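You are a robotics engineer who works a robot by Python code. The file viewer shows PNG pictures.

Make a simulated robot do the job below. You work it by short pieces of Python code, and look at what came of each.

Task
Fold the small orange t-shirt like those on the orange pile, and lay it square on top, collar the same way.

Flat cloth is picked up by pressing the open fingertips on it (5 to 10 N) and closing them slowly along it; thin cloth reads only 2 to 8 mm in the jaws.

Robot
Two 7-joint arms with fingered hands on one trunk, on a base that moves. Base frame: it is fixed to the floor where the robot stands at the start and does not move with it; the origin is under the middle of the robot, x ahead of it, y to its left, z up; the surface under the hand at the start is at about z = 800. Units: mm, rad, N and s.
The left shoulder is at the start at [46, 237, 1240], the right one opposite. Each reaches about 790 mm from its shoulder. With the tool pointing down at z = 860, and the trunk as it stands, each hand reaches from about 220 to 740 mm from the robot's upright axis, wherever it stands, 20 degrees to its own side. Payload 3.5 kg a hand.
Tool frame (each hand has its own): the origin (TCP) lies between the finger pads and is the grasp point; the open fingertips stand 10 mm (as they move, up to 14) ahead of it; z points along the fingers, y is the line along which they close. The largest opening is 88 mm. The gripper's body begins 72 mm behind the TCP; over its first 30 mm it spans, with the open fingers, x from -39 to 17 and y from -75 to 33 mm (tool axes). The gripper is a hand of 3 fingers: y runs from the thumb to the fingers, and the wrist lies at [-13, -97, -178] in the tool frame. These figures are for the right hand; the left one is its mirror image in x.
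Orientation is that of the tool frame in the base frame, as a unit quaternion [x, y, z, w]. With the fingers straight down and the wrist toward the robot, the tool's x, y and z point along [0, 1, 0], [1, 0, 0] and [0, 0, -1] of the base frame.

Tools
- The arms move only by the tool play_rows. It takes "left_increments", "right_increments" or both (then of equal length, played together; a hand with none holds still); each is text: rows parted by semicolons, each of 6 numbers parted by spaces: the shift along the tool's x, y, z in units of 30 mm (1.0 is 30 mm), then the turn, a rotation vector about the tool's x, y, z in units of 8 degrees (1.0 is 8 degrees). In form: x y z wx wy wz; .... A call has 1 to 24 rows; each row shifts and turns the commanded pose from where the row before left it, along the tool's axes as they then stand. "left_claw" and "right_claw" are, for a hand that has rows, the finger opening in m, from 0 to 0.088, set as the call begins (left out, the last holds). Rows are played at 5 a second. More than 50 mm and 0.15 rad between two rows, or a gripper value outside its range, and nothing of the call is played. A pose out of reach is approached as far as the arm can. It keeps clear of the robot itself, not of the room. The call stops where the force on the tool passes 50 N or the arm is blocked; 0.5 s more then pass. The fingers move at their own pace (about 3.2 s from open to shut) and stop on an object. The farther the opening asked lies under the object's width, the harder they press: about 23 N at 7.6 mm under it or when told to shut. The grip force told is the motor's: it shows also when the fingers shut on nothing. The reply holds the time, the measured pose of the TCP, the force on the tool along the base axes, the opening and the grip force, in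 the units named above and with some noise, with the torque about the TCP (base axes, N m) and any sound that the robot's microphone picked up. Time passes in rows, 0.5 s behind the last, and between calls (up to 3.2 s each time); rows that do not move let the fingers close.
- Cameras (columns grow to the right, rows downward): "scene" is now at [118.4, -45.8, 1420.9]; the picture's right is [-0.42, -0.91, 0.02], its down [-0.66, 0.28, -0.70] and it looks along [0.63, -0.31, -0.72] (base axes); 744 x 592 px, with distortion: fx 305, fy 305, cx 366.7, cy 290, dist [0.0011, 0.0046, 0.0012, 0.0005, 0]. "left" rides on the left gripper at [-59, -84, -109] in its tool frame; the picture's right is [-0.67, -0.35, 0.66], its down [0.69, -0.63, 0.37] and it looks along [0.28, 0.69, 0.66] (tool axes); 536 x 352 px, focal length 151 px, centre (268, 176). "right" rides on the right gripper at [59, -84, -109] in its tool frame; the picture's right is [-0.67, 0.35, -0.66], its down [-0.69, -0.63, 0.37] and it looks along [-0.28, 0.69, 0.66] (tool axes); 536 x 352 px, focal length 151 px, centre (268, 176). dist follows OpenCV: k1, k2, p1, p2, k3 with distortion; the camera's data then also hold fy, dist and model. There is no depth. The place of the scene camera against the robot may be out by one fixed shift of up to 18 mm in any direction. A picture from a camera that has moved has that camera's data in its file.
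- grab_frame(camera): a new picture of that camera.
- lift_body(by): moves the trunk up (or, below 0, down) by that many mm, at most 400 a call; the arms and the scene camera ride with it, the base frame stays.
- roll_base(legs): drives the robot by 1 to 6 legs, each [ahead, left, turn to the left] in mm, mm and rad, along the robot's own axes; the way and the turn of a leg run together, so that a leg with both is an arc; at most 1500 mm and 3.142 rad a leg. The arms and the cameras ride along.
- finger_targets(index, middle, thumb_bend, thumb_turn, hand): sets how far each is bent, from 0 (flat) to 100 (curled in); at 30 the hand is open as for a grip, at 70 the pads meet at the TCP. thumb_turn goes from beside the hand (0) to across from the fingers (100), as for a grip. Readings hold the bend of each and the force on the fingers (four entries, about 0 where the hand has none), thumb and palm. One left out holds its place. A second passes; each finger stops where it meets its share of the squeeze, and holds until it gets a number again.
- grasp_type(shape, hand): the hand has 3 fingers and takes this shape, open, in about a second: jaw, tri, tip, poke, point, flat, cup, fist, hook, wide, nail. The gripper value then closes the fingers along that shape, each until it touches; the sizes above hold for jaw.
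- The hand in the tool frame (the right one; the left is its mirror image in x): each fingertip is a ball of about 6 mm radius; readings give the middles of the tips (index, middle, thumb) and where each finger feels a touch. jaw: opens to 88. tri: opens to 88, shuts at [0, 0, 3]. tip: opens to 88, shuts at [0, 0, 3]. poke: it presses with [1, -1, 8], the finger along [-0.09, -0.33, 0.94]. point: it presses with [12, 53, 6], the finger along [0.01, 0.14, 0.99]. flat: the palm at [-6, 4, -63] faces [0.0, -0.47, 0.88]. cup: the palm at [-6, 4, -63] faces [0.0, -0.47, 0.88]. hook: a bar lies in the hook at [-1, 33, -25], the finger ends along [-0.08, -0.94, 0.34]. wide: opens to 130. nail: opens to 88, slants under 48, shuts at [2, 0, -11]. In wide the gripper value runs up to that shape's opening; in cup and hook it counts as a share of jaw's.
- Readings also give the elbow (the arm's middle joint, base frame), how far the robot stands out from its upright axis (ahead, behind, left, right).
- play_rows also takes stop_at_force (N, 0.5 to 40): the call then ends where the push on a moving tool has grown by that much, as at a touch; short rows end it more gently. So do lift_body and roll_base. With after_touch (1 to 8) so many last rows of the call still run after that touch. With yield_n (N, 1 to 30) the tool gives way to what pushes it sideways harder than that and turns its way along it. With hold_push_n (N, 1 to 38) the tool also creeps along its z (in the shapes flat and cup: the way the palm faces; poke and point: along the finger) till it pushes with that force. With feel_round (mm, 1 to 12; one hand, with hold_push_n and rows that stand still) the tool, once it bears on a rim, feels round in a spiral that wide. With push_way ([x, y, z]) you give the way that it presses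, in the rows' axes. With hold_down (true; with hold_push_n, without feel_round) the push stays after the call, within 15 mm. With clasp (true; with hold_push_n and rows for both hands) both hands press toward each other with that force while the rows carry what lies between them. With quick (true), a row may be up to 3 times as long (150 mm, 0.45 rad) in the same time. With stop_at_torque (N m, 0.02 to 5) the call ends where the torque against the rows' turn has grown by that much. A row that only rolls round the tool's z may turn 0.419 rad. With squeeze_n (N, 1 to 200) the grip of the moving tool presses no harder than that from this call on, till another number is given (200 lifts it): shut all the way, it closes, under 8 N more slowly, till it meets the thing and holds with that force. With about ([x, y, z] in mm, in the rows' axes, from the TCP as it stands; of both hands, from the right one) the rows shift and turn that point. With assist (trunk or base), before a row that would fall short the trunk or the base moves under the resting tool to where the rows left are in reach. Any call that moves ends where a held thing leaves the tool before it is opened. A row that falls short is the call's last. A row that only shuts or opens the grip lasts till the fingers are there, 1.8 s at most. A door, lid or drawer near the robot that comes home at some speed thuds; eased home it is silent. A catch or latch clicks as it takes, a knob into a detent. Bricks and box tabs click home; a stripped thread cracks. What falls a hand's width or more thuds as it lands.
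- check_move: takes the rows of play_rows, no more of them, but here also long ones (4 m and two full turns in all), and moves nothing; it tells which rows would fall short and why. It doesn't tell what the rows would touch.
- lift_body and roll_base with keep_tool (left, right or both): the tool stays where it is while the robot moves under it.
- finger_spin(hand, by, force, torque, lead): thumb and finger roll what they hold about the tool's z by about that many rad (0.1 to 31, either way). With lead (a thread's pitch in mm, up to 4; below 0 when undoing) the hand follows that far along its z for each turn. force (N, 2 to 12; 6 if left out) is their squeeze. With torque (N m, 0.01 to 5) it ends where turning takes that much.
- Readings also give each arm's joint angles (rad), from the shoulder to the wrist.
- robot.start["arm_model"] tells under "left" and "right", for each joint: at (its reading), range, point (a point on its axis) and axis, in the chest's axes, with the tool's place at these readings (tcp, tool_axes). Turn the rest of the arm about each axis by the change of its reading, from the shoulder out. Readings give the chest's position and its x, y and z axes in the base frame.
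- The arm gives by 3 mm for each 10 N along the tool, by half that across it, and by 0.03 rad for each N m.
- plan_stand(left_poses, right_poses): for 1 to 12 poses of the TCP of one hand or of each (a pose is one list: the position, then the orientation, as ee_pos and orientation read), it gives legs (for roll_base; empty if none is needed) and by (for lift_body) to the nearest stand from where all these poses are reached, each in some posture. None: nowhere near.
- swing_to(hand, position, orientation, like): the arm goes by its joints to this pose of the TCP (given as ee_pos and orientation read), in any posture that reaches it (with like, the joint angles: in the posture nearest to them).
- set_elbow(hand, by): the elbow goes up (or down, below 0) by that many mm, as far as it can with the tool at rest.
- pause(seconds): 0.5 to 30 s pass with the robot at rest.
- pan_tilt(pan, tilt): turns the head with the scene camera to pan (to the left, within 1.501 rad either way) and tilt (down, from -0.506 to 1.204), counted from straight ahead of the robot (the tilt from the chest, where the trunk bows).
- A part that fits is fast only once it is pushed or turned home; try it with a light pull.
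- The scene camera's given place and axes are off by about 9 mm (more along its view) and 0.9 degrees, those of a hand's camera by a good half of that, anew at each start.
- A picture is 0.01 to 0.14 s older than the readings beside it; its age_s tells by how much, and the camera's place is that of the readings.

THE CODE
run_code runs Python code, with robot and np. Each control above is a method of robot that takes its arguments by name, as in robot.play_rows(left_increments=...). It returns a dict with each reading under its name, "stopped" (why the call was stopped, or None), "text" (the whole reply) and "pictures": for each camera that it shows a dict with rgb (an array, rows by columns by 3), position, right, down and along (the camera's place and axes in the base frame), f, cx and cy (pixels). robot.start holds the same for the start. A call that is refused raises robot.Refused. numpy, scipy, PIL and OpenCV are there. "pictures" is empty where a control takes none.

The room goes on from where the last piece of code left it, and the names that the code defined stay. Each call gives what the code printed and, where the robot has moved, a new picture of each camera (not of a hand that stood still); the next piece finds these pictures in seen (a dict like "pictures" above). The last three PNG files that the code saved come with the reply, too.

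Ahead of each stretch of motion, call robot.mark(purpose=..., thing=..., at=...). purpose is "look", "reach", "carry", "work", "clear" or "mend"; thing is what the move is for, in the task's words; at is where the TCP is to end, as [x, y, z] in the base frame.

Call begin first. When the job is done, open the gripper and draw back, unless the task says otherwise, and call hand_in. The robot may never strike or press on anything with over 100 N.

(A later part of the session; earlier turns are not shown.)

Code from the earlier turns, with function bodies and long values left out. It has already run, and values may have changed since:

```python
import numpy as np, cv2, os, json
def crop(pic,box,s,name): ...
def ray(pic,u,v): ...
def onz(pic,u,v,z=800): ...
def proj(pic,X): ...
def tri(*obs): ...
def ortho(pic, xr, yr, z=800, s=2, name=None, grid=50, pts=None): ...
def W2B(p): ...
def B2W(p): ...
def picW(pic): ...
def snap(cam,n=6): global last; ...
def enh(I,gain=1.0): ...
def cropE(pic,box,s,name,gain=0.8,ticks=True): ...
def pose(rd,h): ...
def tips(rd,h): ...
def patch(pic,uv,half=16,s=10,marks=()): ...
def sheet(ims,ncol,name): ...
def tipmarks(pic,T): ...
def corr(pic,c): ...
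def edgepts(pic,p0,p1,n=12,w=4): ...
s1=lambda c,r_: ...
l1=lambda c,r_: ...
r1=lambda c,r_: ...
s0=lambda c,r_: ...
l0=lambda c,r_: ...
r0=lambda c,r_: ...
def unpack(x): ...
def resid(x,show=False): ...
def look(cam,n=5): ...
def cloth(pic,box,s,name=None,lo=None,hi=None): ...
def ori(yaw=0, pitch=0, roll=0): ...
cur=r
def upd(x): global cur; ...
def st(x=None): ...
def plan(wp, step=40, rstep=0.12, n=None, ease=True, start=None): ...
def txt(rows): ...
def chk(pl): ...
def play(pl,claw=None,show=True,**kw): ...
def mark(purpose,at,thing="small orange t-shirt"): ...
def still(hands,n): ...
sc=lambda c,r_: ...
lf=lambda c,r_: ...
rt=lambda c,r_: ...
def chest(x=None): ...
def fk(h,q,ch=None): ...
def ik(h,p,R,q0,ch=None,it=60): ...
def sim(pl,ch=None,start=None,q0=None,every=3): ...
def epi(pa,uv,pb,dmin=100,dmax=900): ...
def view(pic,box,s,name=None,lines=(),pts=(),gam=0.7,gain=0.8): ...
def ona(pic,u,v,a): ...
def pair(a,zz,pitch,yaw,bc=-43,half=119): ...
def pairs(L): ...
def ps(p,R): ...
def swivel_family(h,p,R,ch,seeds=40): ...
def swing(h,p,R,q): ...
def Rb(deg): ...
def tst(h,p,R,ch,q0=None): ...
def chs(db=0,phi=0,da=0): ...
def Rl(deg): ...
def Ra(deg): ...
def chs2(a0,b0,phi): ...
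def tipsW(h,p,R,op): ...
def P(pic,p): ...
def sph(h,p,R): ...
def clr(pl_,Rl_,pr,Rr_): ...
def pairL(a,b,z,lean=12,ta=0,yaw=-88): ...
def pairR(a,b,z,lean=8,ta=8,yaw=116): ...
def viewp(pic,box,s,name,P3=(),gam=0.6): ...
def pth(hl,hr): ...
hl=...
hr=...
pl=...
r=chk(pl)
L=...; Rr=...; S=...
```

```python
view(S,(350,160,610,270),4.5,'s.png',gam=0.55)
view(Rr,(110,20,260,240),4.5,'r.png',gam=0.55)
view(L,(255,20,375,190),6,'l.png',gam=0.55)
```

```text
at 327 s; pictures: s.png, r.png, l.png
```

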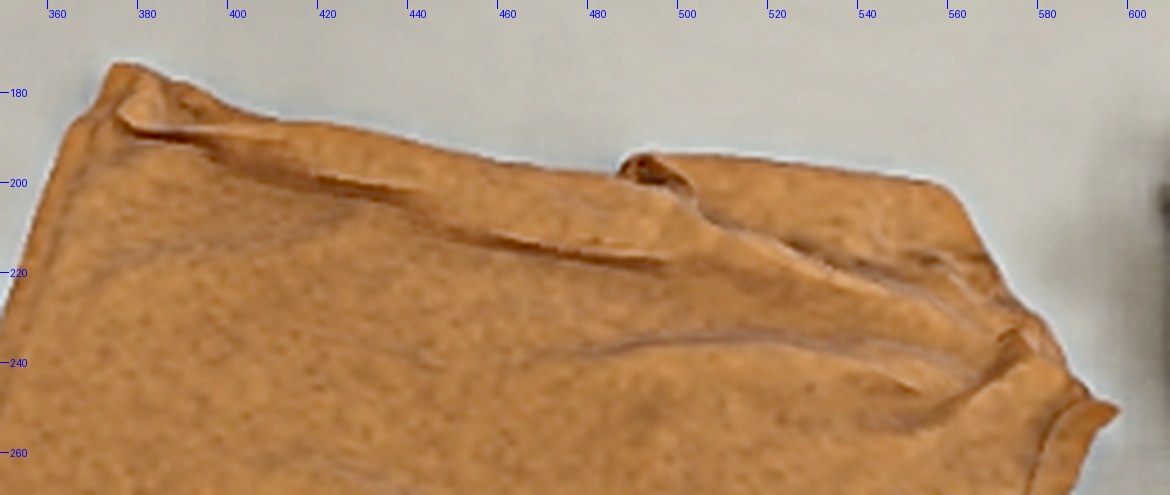

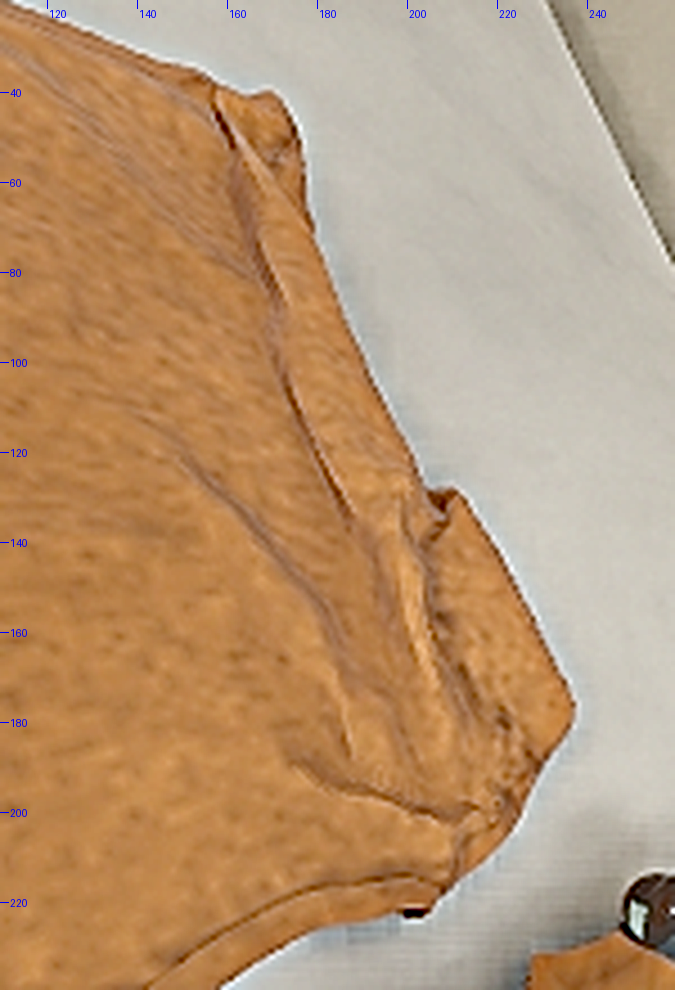

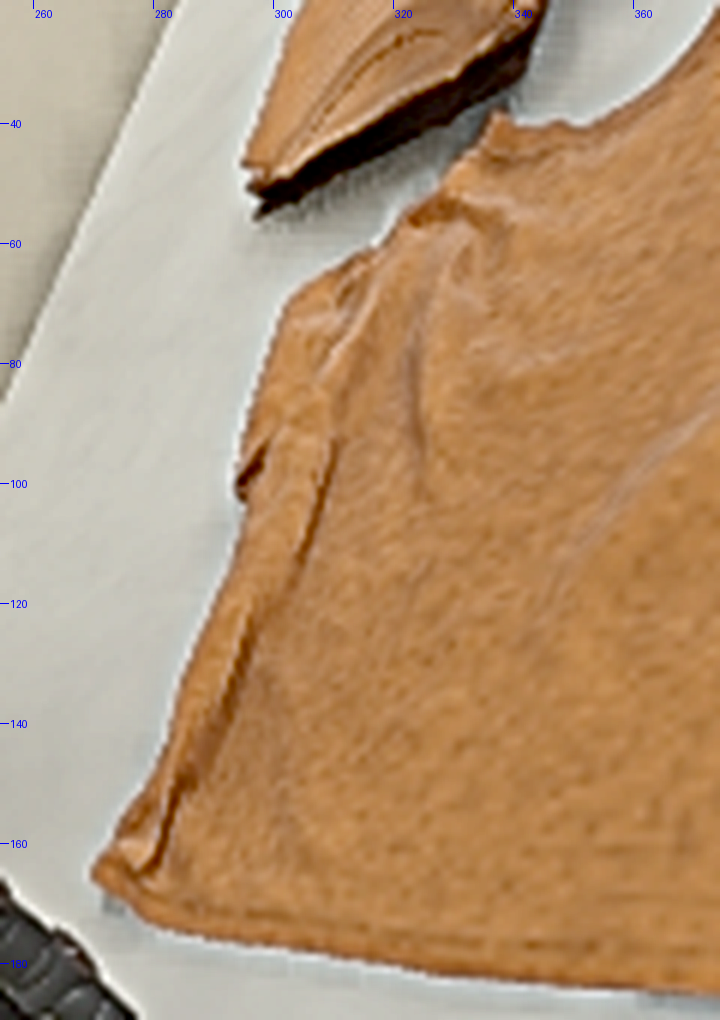

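```python
mark('reach',(541,110,815))
upd(robot.roll_base(legs=[[-52,-16,float(np.radians(-13))]]))
st(); print(chest()[0], B2W(np.array([*cur['robot x, y, heading'][:2],0])), np.degrees(cur['robot x, y, heading'][2])+10.2)
pl=plan({'left':[((570,108,920),ori(-22)),((542,108,850),ori(-12))],
         'right':[((590,-290,925),ori(18)),((562,-243,852),ori(18))]},step=24,rstep=0.1)
r=chk(pl)
print(sim(pl,every=20))
if 'every row is in reach' in r['text']:
    play(pl,claw={'left':28,'right':30})
    S=look('scene',6); L=look('left',6); Rr=look('right',6)
    ortho(L,(480,660),(20,200),805,4.5,'l.png',20)
    ortho(Rr,(490,690),(-330,-110),808,4.2,'r.png',20)
```

```text
t 329.1 stopped None
  left [624.3  94.7 987.3] y [ 0.67 -0.74 -0.01] z [-0.    0.01 -1.  ] F [ 1.2 -2.2  1.6] open 29.9 grip 0.0 ff [0.0, 0.0, 0.1, 0.0, 0.0, 0.0] q [1.73, 1.44, -1.4, 2.2, 1.83, -0.96, 0.59] elb [ 408.  413. 1200.]
  right [ 640.3 -437.3  975.1] y [0.96 0.29 0.01] z [ 0.01 -0.   -1.  ] F [1.7 0.9 2.3] open 30.9 grip 0.0 ff [0.0, 0.0, 0.0, 0.0, 0.0, 0.0] q [0.27, 1.33, 0.26, 2.08, 1.82, -1.62, 0.74] elb [ 312. -596. 1042.]
[ 197.76483843  -69.68011683 1112.        ] [169.26472047 -71.65831707   0.        ] 1.5483372935245683
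12 rows: left hand would fall short: row 10, 12 (row 10: joint 4, 6 at its end (1 is at the shoulder); short by 10.0 mm and 0.017 rad; another posture of the arm reaches the last pose; with assist the robot looks for a place from which the rows are in reach)
left fingertips at the last pose, as now bent (base frame): [[570.0, -3.0, 846.0], [576.0, 11.0, 846.0], [532.0, 17.0, 846.0]]
right fingertips at the last pose, as now bent (base frame): [[530.0, -331.0, 849.0], [532.0, -345.0, 849.0], [488.0, -342.0, 850.0]]
left 0 [620.  96. 985.] q [ 1.73  1.44 -1.41  2.22  1.79 -0.96  0.66] margin 0.30 elb [ 409.  414. 1199.] wr [ 563.  174. 1163.] 
left 10 [545. 108. 860.] q [ 0.27 -0.23  0.    2.51  0.93 -2.55  0.72] margin 0.00 elb [279. 101. 816.] wr [ 457.  142. 1037.] ERR 3 0.01
left 11 [542. 108. 850.] q [ 0.21 -0.3   0.    2.51  0.78 -2.43  0.56] margin 0.00 elb [263.  82. 819.] wr [ 453.  140. 1027.] ERR 2 0.01
right 0 [ 637. -424.  975.] q [ 0.29  1.33  0.23  2.11  1.79 -1.61  0.78] margin 0.41 elb [ 315. -595. 1043.] wr [ 547. -464. 1152.] 
right 11 [ 562. -243.  852.] q [ 0.42  0.88 -0.4   2.51  1.19 -1.92  1.38] margin 0.00 elb [ 352. -519.  917.] wr [ 474. -285. 1030.] 
{'left': array([ 0.21270063, -0.29847353,  0.00112258,  2.51327   ,  0.77939149, -2.42628172,  0.56256516]), 'right': array([ 0.41649004,  0.88052994, -0.40341232,  2.51073379,  1.18867347, -1.9175357 ,  1.37628664])}
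at 329 s; pictures: scene, right, left
```

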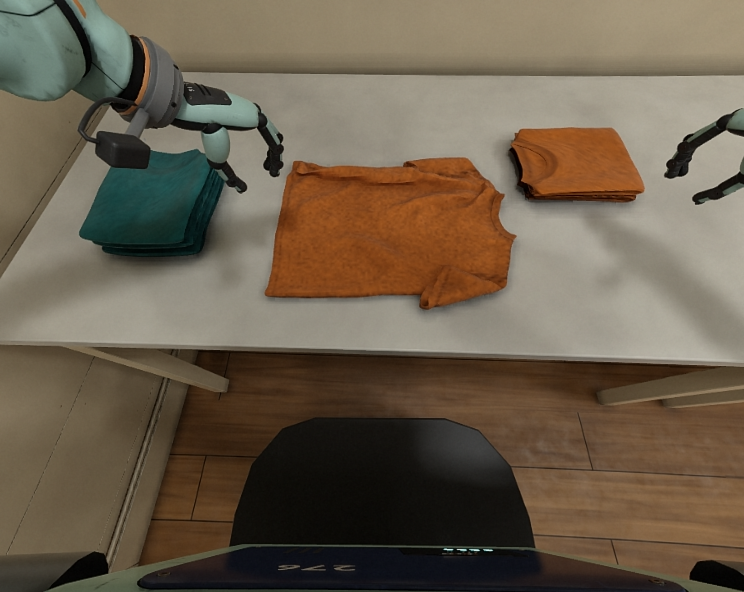

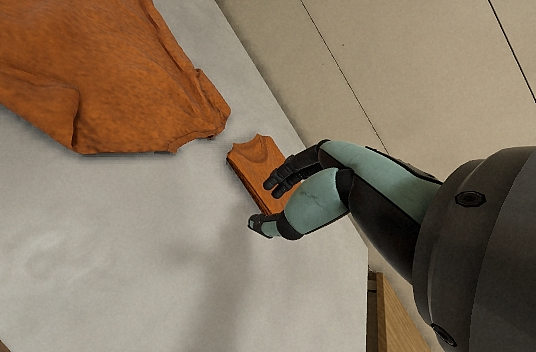

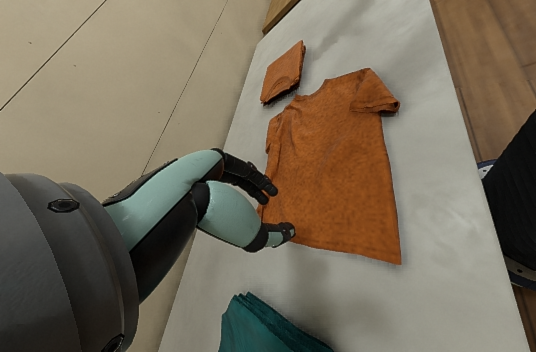

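```python
chn=chest()
for h,p,yaws in (('left',(542,108),(-12,-25,-35,-45)),('right',(562,-243),(18,28,38))):
    for yaw in yaws:
        out=[]
        for th in (0,10,20):
            o=[]
            for z in (812,850):
                r=tst(h,(p[0],p[1],z),Rb(th)@ori(yaw),chn); o.append((round(float(r[0][3]),2),round(float(r[0][5]),2),int(r[1])))
            out.append((th,o))
        print(h,yaw,out)
S=look('scene',8)
ortho(S,(450,950),(-350,250),806,1.8,'o.png',50)
```

```text
left -12 [(0, [(2.46, -2.1, 0), (2.51, -2.43, 2)]), (10, [(2.41, -1.73, 0), (2.45, -2.02, 0)]), (20, [(2.32, -1.29, 0), (2.36, -1.32, 0)])]
left -25 [(0, [(2.44, -1.92, 0), (2.5, -2.4, 0)]), (10, [(2.39, -1.16, 0), (2.44, -1.37, 0)]), (20, [(2.28, -1.0, 0), (2.33, -1.04, 0)])]
left -35 [(0, [(2.43, -1.32, 0), (2.47, -1.98, 0)]), (10, [(2.36, -1.0, 0), (2.41, -1.04, 0)]), (20, [(2.24, -0.87, 0), (2.29, -0.93, 0)])]
left -45 [(0, [(2.4, -0.99, 0), (2.45, -1.05, 0)]), (10, [(2.31, -0.76, 0), (2.36, -0.8, 0)]), (20, [(2.19, -0.79, 0), (2.24, -0.86, 0)])]
right 18 [(0, [(2.44, -1.85, 0), (2.5, -2.34, 0)]), (10, [(2.37, -1.79, 0), (2.42, -1.92, 0)]), (20, [(2.26, -1.69, 0), (2.31, -1.7, 0)])]
right 28 [(0, [(2.42, -1.65, 0), (2.47, -1.98, 0)]), (10, [(2.34, -1.51, 0), (2.39, -1.51, 0)]), (20, [(2.23, -1.55, 0), (2.27, -1.72, 0)])]
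right 38 [(0, [(2.38, -1.49, 0), (2.44, -1.54, 0)]), (10, [(2.3, -1.42, 0), (2.35, -1.45, 0)]), (20, [(2.18, -1.65, 0), (2.23, -1.68, 0)])]
at 329 s; pictures: o.png
```

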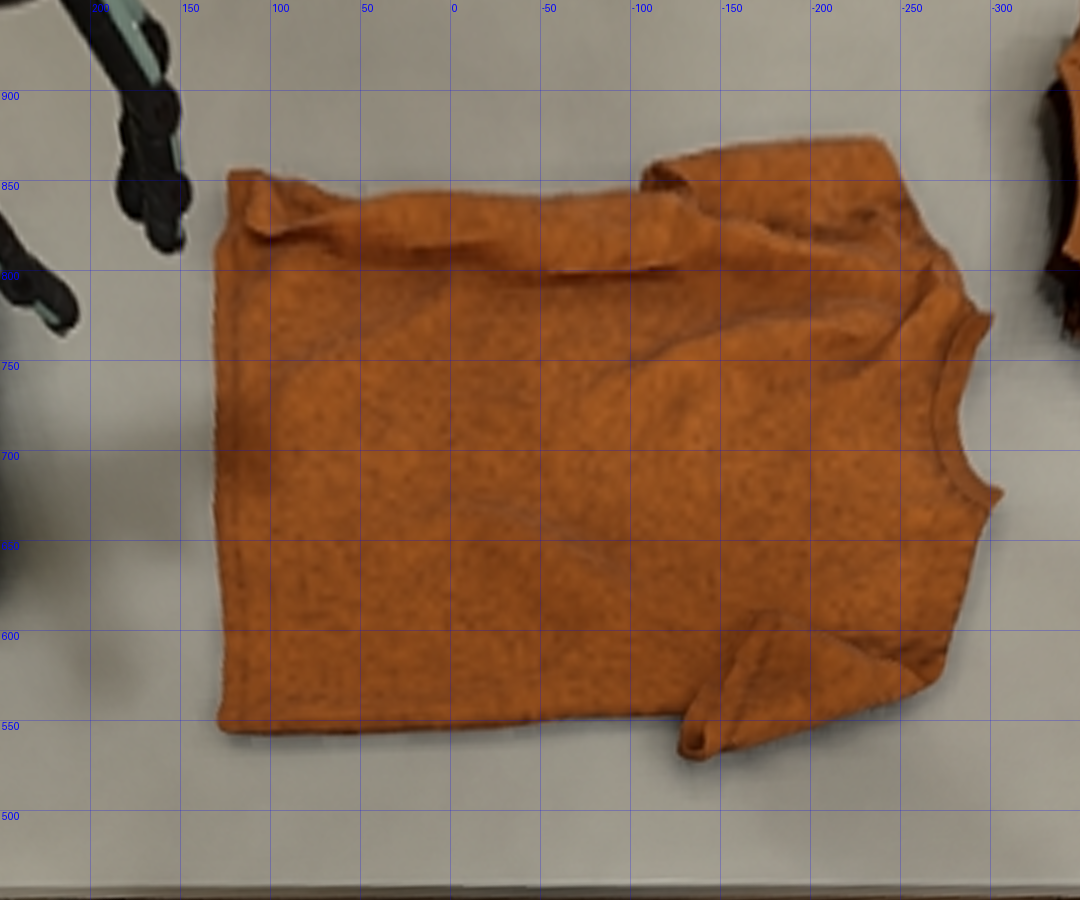

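```python
RL=Rb(5)@ori(-40); RR=Rb(5)@ori(33)
pl=plan({'left':[((585,110,915),RL),((552,120,848),RL)],
         'right':[((600,-300,915),Rb(5)@ori(28)),((568,-246,852),RR)]},step=22,rstep=0.1)
r=chk(pl)
print(sim(pl,every=20))
if 'every row is in reach' in r['text']:
    play(pl,claw={'left':28,'right':30})
    S=look('scene',6); L=look('left',6); Rr=look('right',6)
    ortho(L,(480,660),(20,200),804,4.5,'l.png',20)
    ortho(Rr,(490,690),(-330,-110),808,4.2,'r.png',20)
```

```text
13 rows: every row is in reach
left fingertips at the last pose, as now bent (base frame): [[574.0, 0.0, 844.0], [585.0, 10.0, 843.0], [549.0, 36.0, 846.0]]
right fingertips at the last pose, as now bent (base frame): [[532.0, -330.0, 847.0], [538.0, -343.0, 847.0], [495.0, -352.0, 851.0]]
left 0 [622.  96. 984.] q [ 1.72  1.43 -1.41  2.2   1.82 -0.95  0.61] margin 0.32 elb [ 411.  413. 1198.] wr [ 568.  175. 1163.] 
left 12 [552. 120. 848.] q [ 1.38  1.46 -1.53  2.4   1.15 -0.82  1.03] margin 0.11 elb [ 394.  434. 1142.] wr [ 502.  192. 1031.] 
right 0 [ 638. -427.  973.] q [ 0.29  1.33  0.22  2.09  1.8  -1.61  0.76] margin 0.42 elb [ 316. -595. 1042.] wr [ 550. -468. 1151.] 
right 12 [ 568. -246.  852.] q [ 0.48  1.03 -0.39  2.4   1.4  -1.64  1.03] margin 0.12 elb [ 364. -544.  956.] wr [ 509. -309. 1036.] 
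{'left': array([ 1.37690581,  1.45864471, -1.52905723,  2.39884129,  1.14989947, -0.82228759,  1.03195138]), 'right': array([ 0.47946896,  1.02524699, -0.39354399,  2.39737404,  1.39830792, -1.64467782,  1.02734145])}
t 332.9 stopped None
  left [552.8 119.7 847.7] y [ 0.76 -0.64 -0.06] z [-0.08 -0.01 -1.  ] F [ 0.3  0.6 -1.1] open 27.9 grip 0.1 ff [0.1, 0.0, 0.1, 0.1, 0.1, 0.0] q [1.35, 1.47, -1.5, 2.41, 1.15, -0.83, 1.03] elb [ 390.  435. 1141.]
  right [ 568.  -246.8  851.3] y [ 0.84  0.54 -0.08] z [-0.09 -0.   -1.  ] F [1.  0.9 2.2] open 30.9 grip 0.2 ff [0.0, 0.1, 0.0, 0.0, 0.0, 0.0] q [0.49, 1.04, -0.4, 2.4, 1.4, -1.64, 1.04] elb [ 363. -546.  960.]
   ["left joints allow a turn about the tool's z of: [0.175, -1.222]", "right joints allow a turn about the tool's z of: [0.873, -5.061]"]
at 333 s; pictures: scene, right, left, l.png, r.png
```

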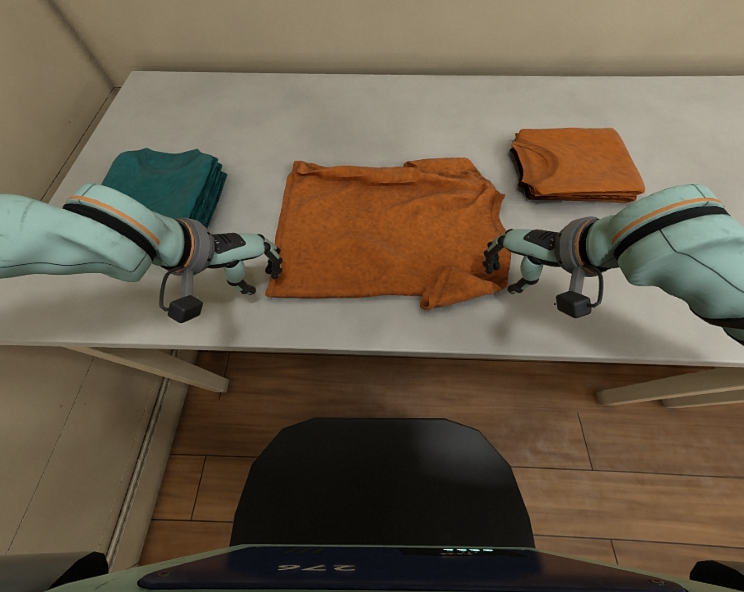

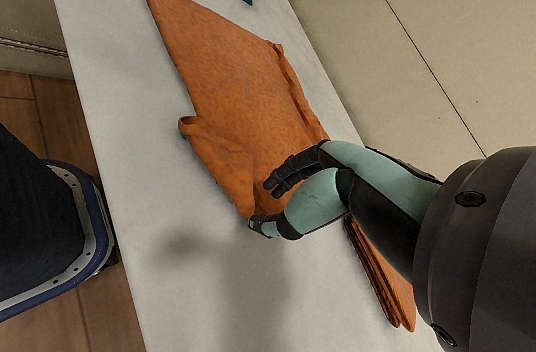

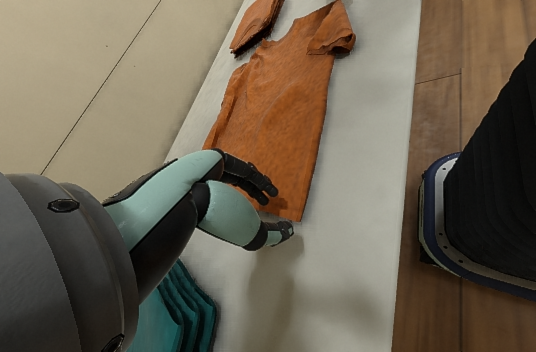

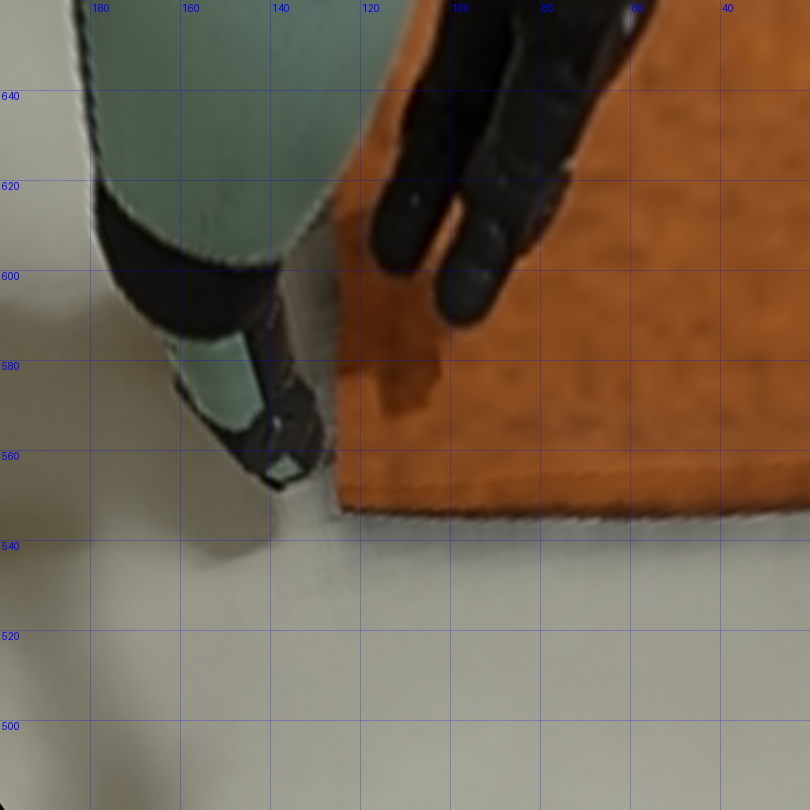

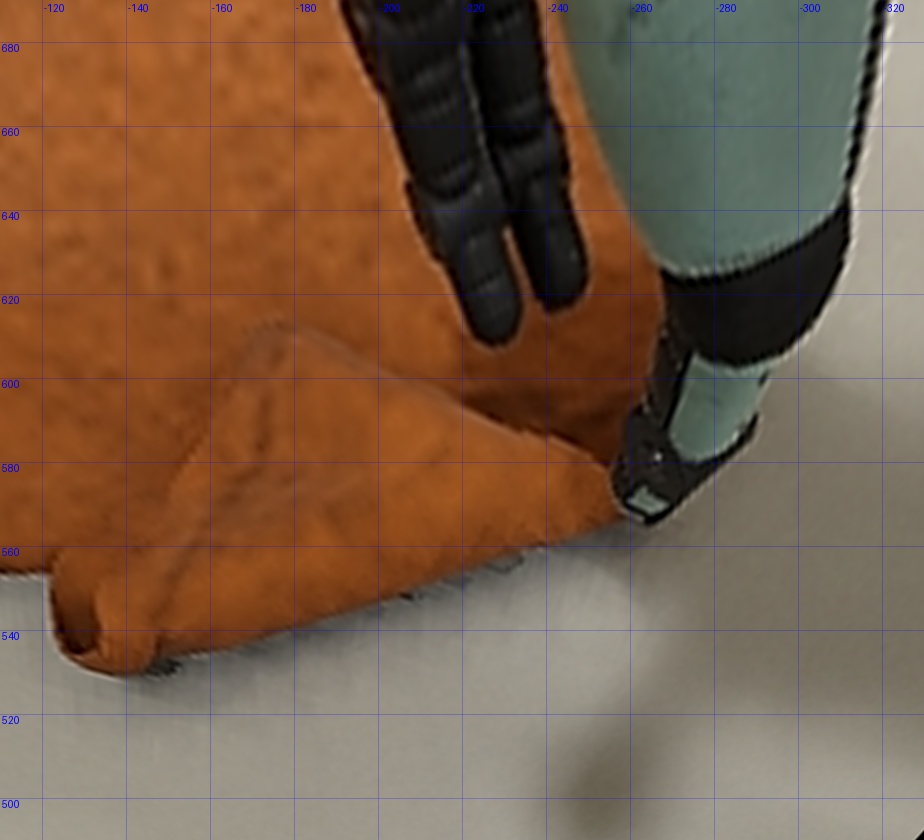

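```python
RL=Rb(3)@ori(-33); RR=Rb(3)@ori(33)
pl=plan({'left':[((551,115,828),RL),((550,114,817),RL)],'right':[((566,-244,834),RR),((565,-243,820),RR)]},step=8)
play(pl,show=False)
play(still(['left','right'],8),hold_push_n=6,show=False)
pL,_=pose(cur,'left'); pR,_=pose(cur,'right')
pl=plan({'left':[(pL+3*RL[:,1]*[1,1,0],None)],'right':[(pR+4*RR[:,1]*[1,1,0],None)]},n=9,ease=False)
play(pl,claw={'left':0,'right':0},hold_push_n=6)
mark('work',(672,112,830))
pl=plan({'left':[((555,114,828),Rb(4)@ori(-33)),((570,115,852),Rb(8)@ori(-33))],'right':[((571,-242,830),Rb(4)@ori(33)),((586,-242,854),Rb(8)@ori(33))]},step=8)
play(pl)
S=look('scene',4); L=look('left',4); Rr=look('right',4)
view(L,(220,0,420,260),3.6,'l.png',gam=0.55)
view(Rr,(120,20,340,280),3.6,'r.png',gam=0.55)
view(S,(240,140,540,320),3.5,'s.png',gam=0.55)
```

```text
t 340.5 stopped None
  left [550.9 112.4 811.3] y [ 0.83 -0.55 -0.05] z [-0.05  0.   -1.  ] F [-1.9 -0.   6.8] open 0.0 grip 16.1 ff [0.0, 0.0, 0.0, 0.0, 0.1, 0.1] q [1.21, 1.36, -1.48, 2.4, 0.89, -0.97, 1.33] elb [ 402.  429. 1103.]
  right [ 567.1 -241.4  813.5] y [ 0.83  0.55 -0.04] z [-0.05 -0.   -1.  ] F [0.3 0.2 3.5] open 0.0 grip 22.8 ff [0.0, 0.0, 0.0, 0.1, 0.1, 0.1] q [0.38, 0.95, -0.43, 2.37, 1.2, -1.57, 0.93] elb [ 341. -534.  928.]
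   ["left joints allow a turn about the tool's z of: [0.349, -1.047]", "right joints allow a turn about the tool's z of: [1.396, -5.061]"]
t 342.3 stopped None
  left [571.  114.3 849.6] y [ 0.83 -0.54 -0.11] z [-0.14 -0.   -0.99] F [-1.  -1.7  0. ] open 0.0 grip 16.6 ff [0.1, 0.0, 0.0, 0.0, 0.1, 0.0] q [1.38, 1.4, -1.47, 2.35, 1.24, -0.95, 1.16] elb [ 408.  425. 1136.]
  right [ 586.7 -241.7  852.2] y [ 0.83  0.54 -0.11] z [-0.14  0.   -0.99] F [ 0.4 -0.3  1. ] open 0.0 grip 22.8 ff [0.0, 0.0, 0.0, 0.1, 0.1, 0.0] q [0.57, 1.01, -0.43, 2.32, 1.48, -1.67, 1.04] elb [ 384. -537.  961.]
   ["left joints allow a turn about the tool's z of: [2.094, -1.222]", "right joints allow a turn about the tool's z of: [1.047, -2.094]"]
at 343 s; pictures: scene, right, left, l.png, r.png, s.png
```

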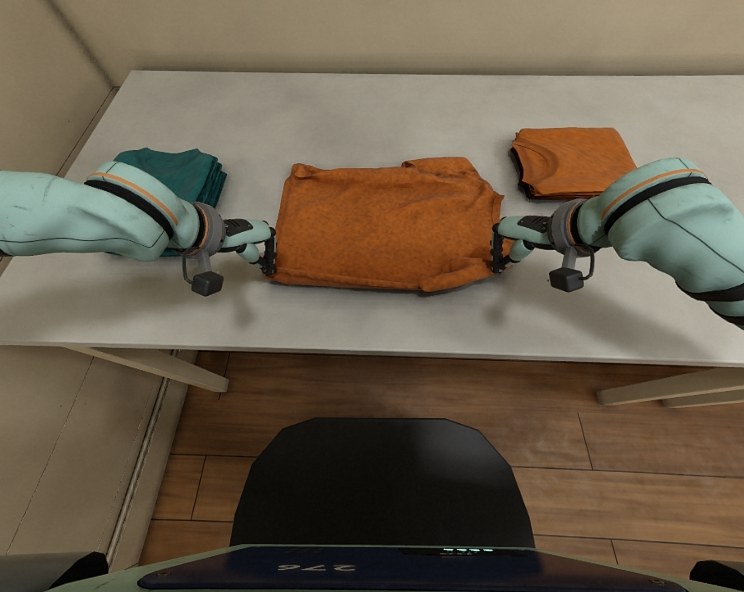

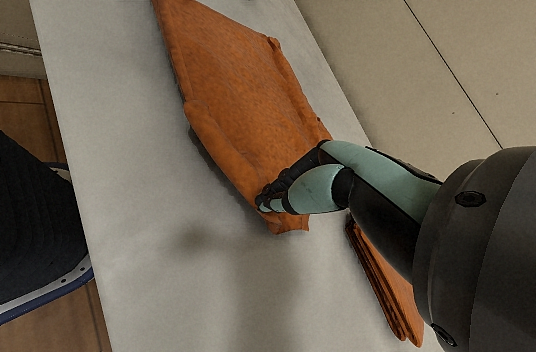

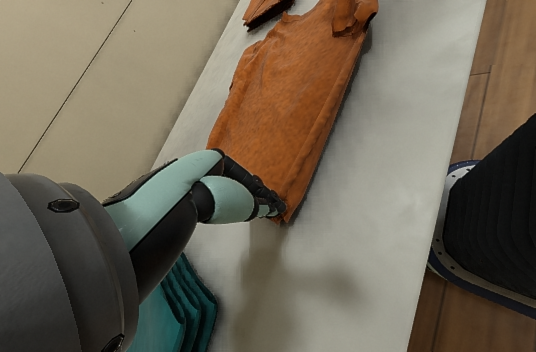

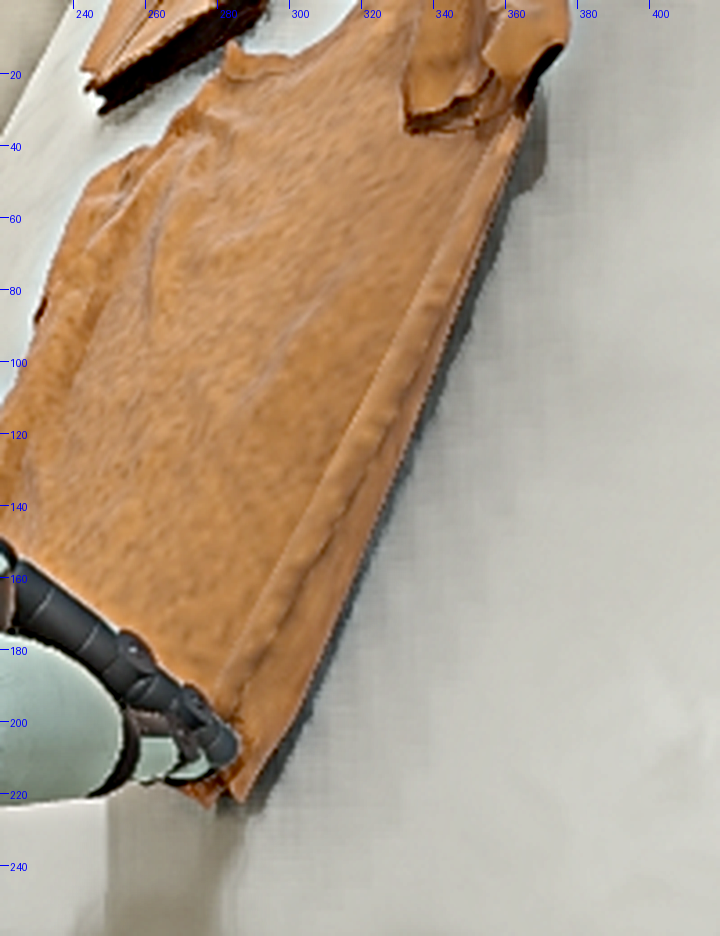

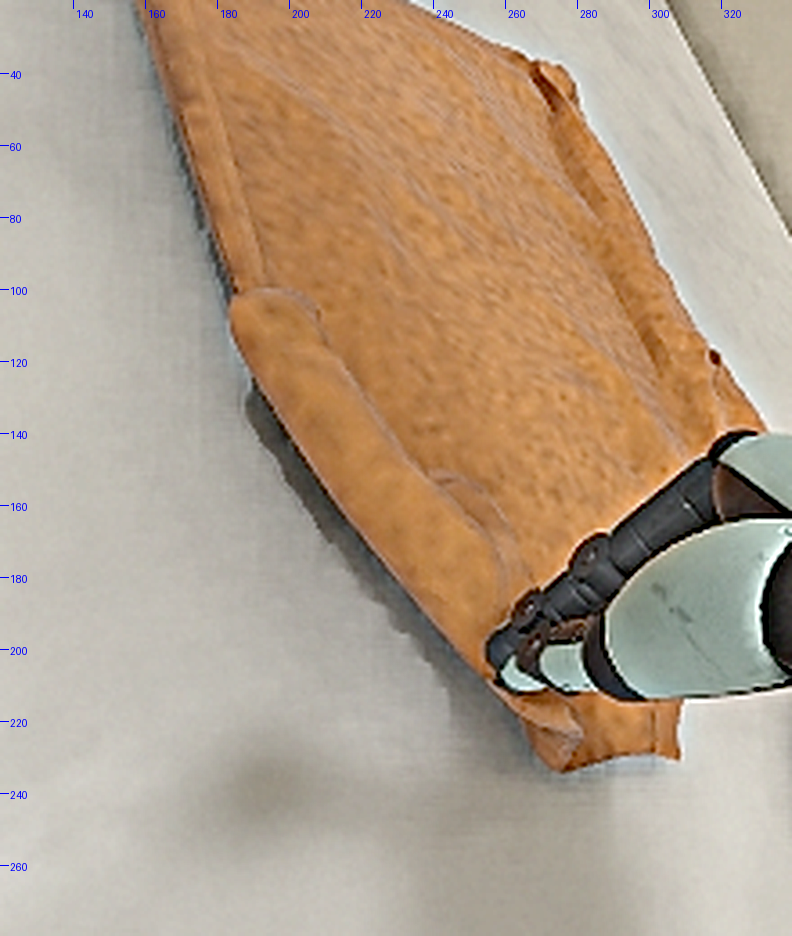

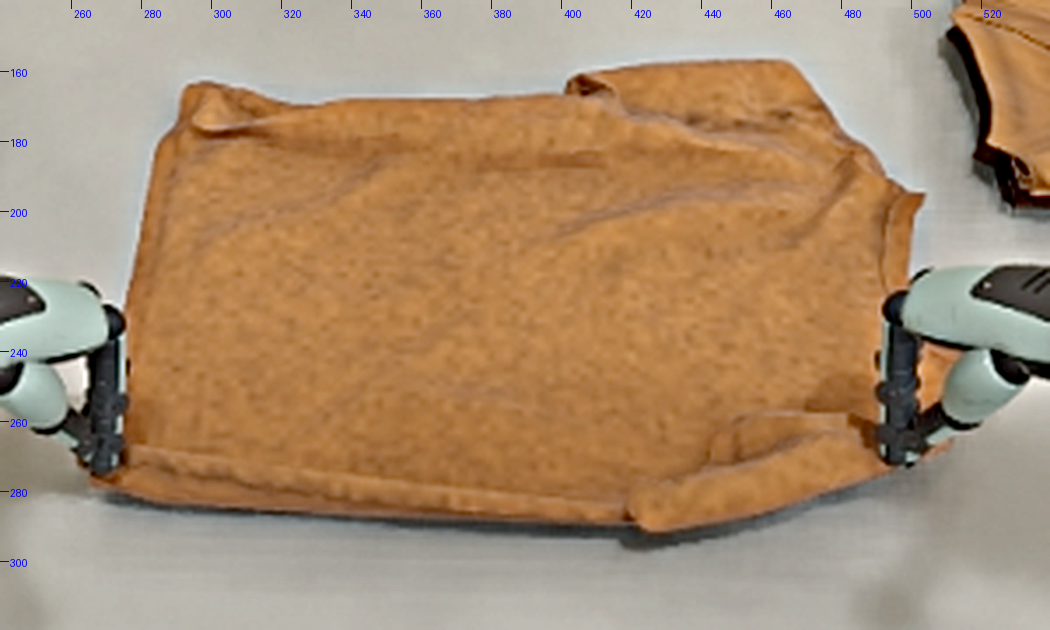

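```python
pl=plan({'left':[((592,116,866),Rb(12)@ori(-30)),((620,118,870),Rb(18)@ori(-27)),((646,119,856),Rb(25)@ori(-24)),((660,120,834),Rb(30)@ori(-22))],
         'right':[((610,-241,869),Rb(12)@ori(30)),((638,-240,873),Rb(18)@ori(27)),((665,-238,860),Rb(25)@ori(24)),((679,-237,838),Rb(30)@ori(22))]},step=9)
r=chk(pl)
if 'every row is in reach' in r['text']:
    play(pl)
    S=look('scene',4); L=look('left',4); Rr=look('right',4)
    view(L,(200,0,420,270),3.6,'l.png',gam=0.55)
    view(Rr,(120,20,340,280),3.6,'r.png',gam=0.55)
    ortho(S,(530,900),(-330,170),810,2.2,'o.png',50)
```

```text
14 rows: every row is in reach
left fingertips at the last pose, as now bent (base frame): [[666.0, -2.0, 833.0], [676.0, 9.0, 827.0], [672.0, 3.0, 830.0]]
right fingertips at the last pose, as now bent (base frame): [[623.0, -349.0, 838.0], [628.0, -362.0, 830.0], [623.0, -354.0, 836.0]]
t 345.8 stopped None
  left [659.9 120.9 833.1] y [ 0.8  -0.37 -0.47] z [-0.5   0.   -0.86] F [-2.2  0.  -1. ] open 0.0 grip 15.9 ff [0.0, 0.0, 0.1, 0.0, 0.0, 0.1] q [1.52, 1.09, -1.52, 1.7, 1.99, -1.19, 0.87] elb [ 482.  362. 1125.]
  right [ 679.6 -236.9  837.6] y [ 0.8   0.38 -0.46] z [-0.5   0.   -0.87] F [0.  0.3 1. ] open 0.0 grip 23.2 ff [0.0, 0.0, 0.0, 0.0, 0.0, 0.1] q [0.98, 0.85, -0.66, 1.66, 1.84, -1.88, 1.1] elb [ 478. -474.  989.]
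   ["left joints allow a turn about the tool's z of: [1.396, -1.92]", "right joints allow a turn about the tool's z of: [1.92, -1.571]"]
at 346 s; pictures: scene, right, left, l.png, r.png, o.png
```

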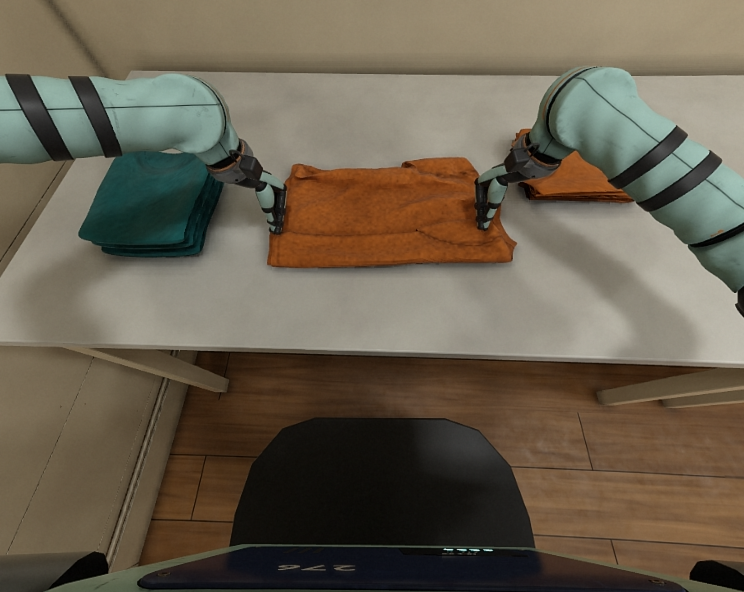

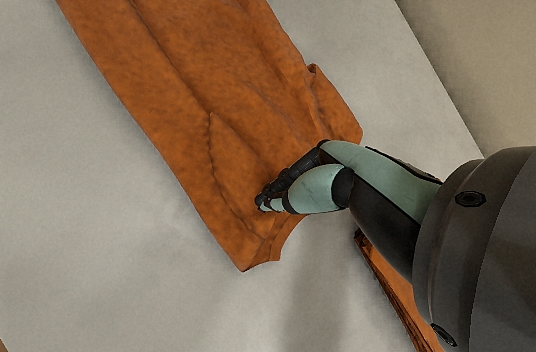

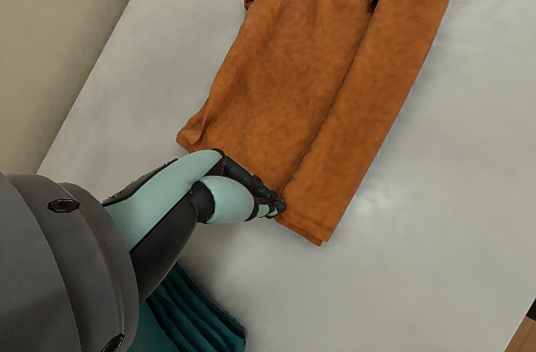

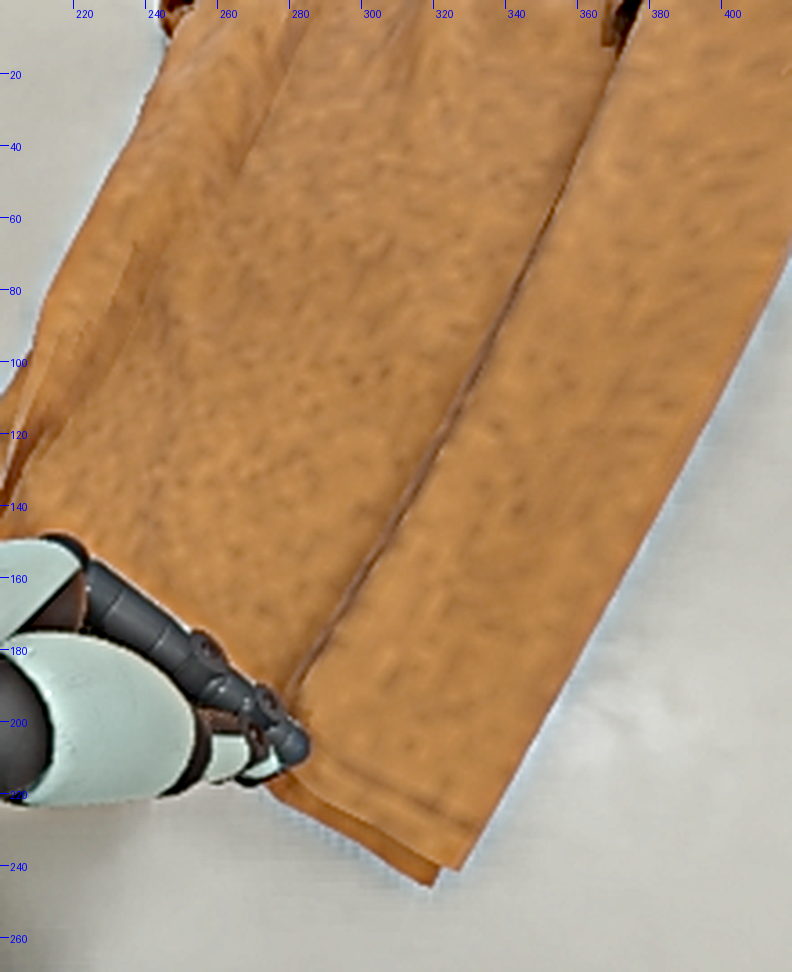

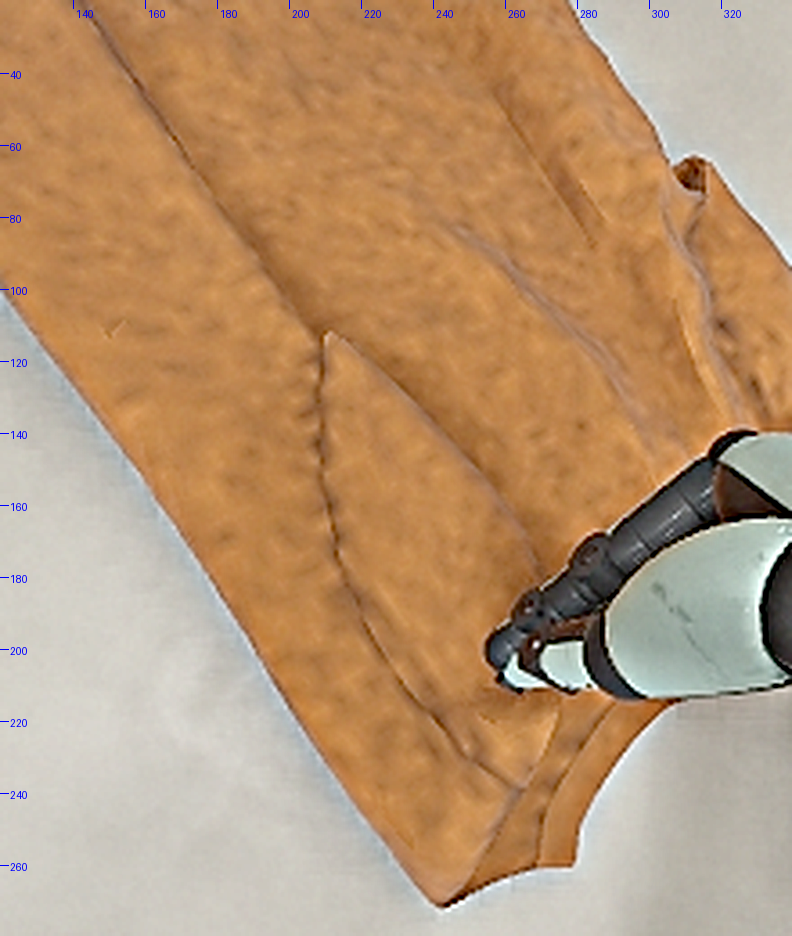

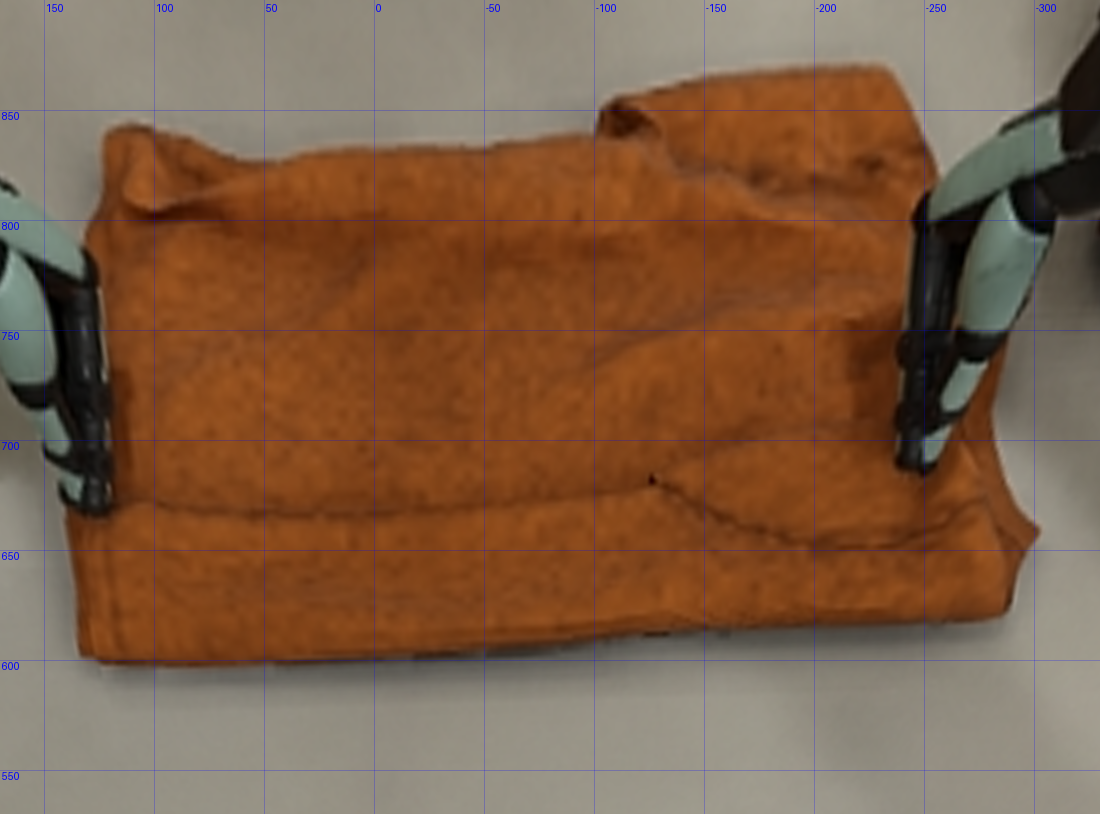

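```python
mark('clear',(680,120,890))
pl=plan({'left':[((662,121,829),Rb(28)@ori(-22))],'right':[((681,-237,833),Rb(28)@ori(22))]},n=5)
play(pl,claw={'left':28,'right':28},show=False)
mark('reach',(850,108,815))
RLf=Rb(-14)@ori(0); RRf=Rb(-6)@ori(-8)
pl=plan({'left':[((665,122,865),Rb(22)@ori(-22)),((750,122,900),Rb(4)@ori(-14)),((840,110,865),RLf)],
         'right':[((684,-237,869),Rb(22)@ori(22)),((770,-232,905),Rb(8)@ori(8)),((866,-220,868),RRf)]},step=20,rstep=0.1)
r=chk(pl); print(sim(pl,every=30))
if 'every row is in reach' in r['text']:
    play(pl)
    S=look('scene',6); L=look('left',6); Rr=look('right',6)
    ortho(L,(740,920),(0,190),806,4.5,'l.png',20)
    ortho(Rr,(740,930),(-320,-80),808,4,'r.png',20)
    ortho(S,(560,920),(-330,170),806,2.2,'o.png',50)
```

```text
13 rows: every row is in reach
left fingertips at the last pose, as now bent (base frame): [[865.0, -49.0, 868.0], [868.0, -34.0, 868.0], [827.0, -37.0, 858.0]]
right fingertips at the last pose, as now bent (base frame): [[834.0, -372.0, 868.0], [831.0, -385.0, 868.0], [794.0, -364.0, 864.0]]
left 0 [662. 121. 840.] q [ 1.55  1.12 -1.54  1.75  1.92 -1.13  0.89] margin 0.76 elb [ 479.  368. 1131.] wr [ 665.  170. 1038.] 
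left 12 [840. 110. 865.] q [ 1.51  0.9  -1.48  1.52  0.89 -1.03  1.66] margin 0.99 elb [ 513.  321. 1098.] wr [ 703.  123. 1014.] 
right 0 [ 680. -237.  845.] q [ 0.97  0.87 -0.64  1.71  1.79 -1.86  1.11] margin 0.80 elb [ 477. -477.  989.] wr [ 684. -285. 1042.] 
right 12 [ 866. -220.  868.] q [ 1.17  0.61 -0.71  1.31  0.92 -1.52  1.37] margin 1.01 elb [ 526. -394.  994.] wr [ 750. -219. 1035.] 
{'left': array([ 1.50607454,  0.90079446, -1.47814992,  1.52192488,  0.89368231, -1.0260708 ,  1.66084965]), 'right': array([ 1.16641511,  0.61263604, -0.71294606,  1.31471114,  0.91508874, -1.51785991,  1.37101341])}
t 350.2 stopped None
  left [839.5 110.6 865. ] y [0.97 0.   0.24] z [ 0.24  0.   -0.97] F [-1.  -1.4 -0.2] open 28.6 grip 0.0 ff [0.0, 0.0, 0.0, 0.1, 0.0, 0.0] q [1.5, 0.91, -1.46, 1.54, 0.89, -1.04, 1.66] elb [ 509.  323. 1099.]
  right [ 866.7 -219.9  868.6] y [ 0.98 -0.14  0.1 ] z [ 0.1  -0.   -0.99] F [0.8 0.  1.5] open 27.5 grip 0.2 ff [0.0, 0.0, 0.0, 0.0, 0.0, 0.0] q [1.17, 0.62, -0.72, 1.33, 0.92, -1.54, 1.39] elb [ 524. -396.  996.]
   ["left joints allow a turn about the tool's z of: [0.524, -1.396]", "right joints allow a turn about the tool's z of: [1.222, -1.571]"]
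at 351 s; pictures: scene, right, left, l.png, r.png, o.png
```

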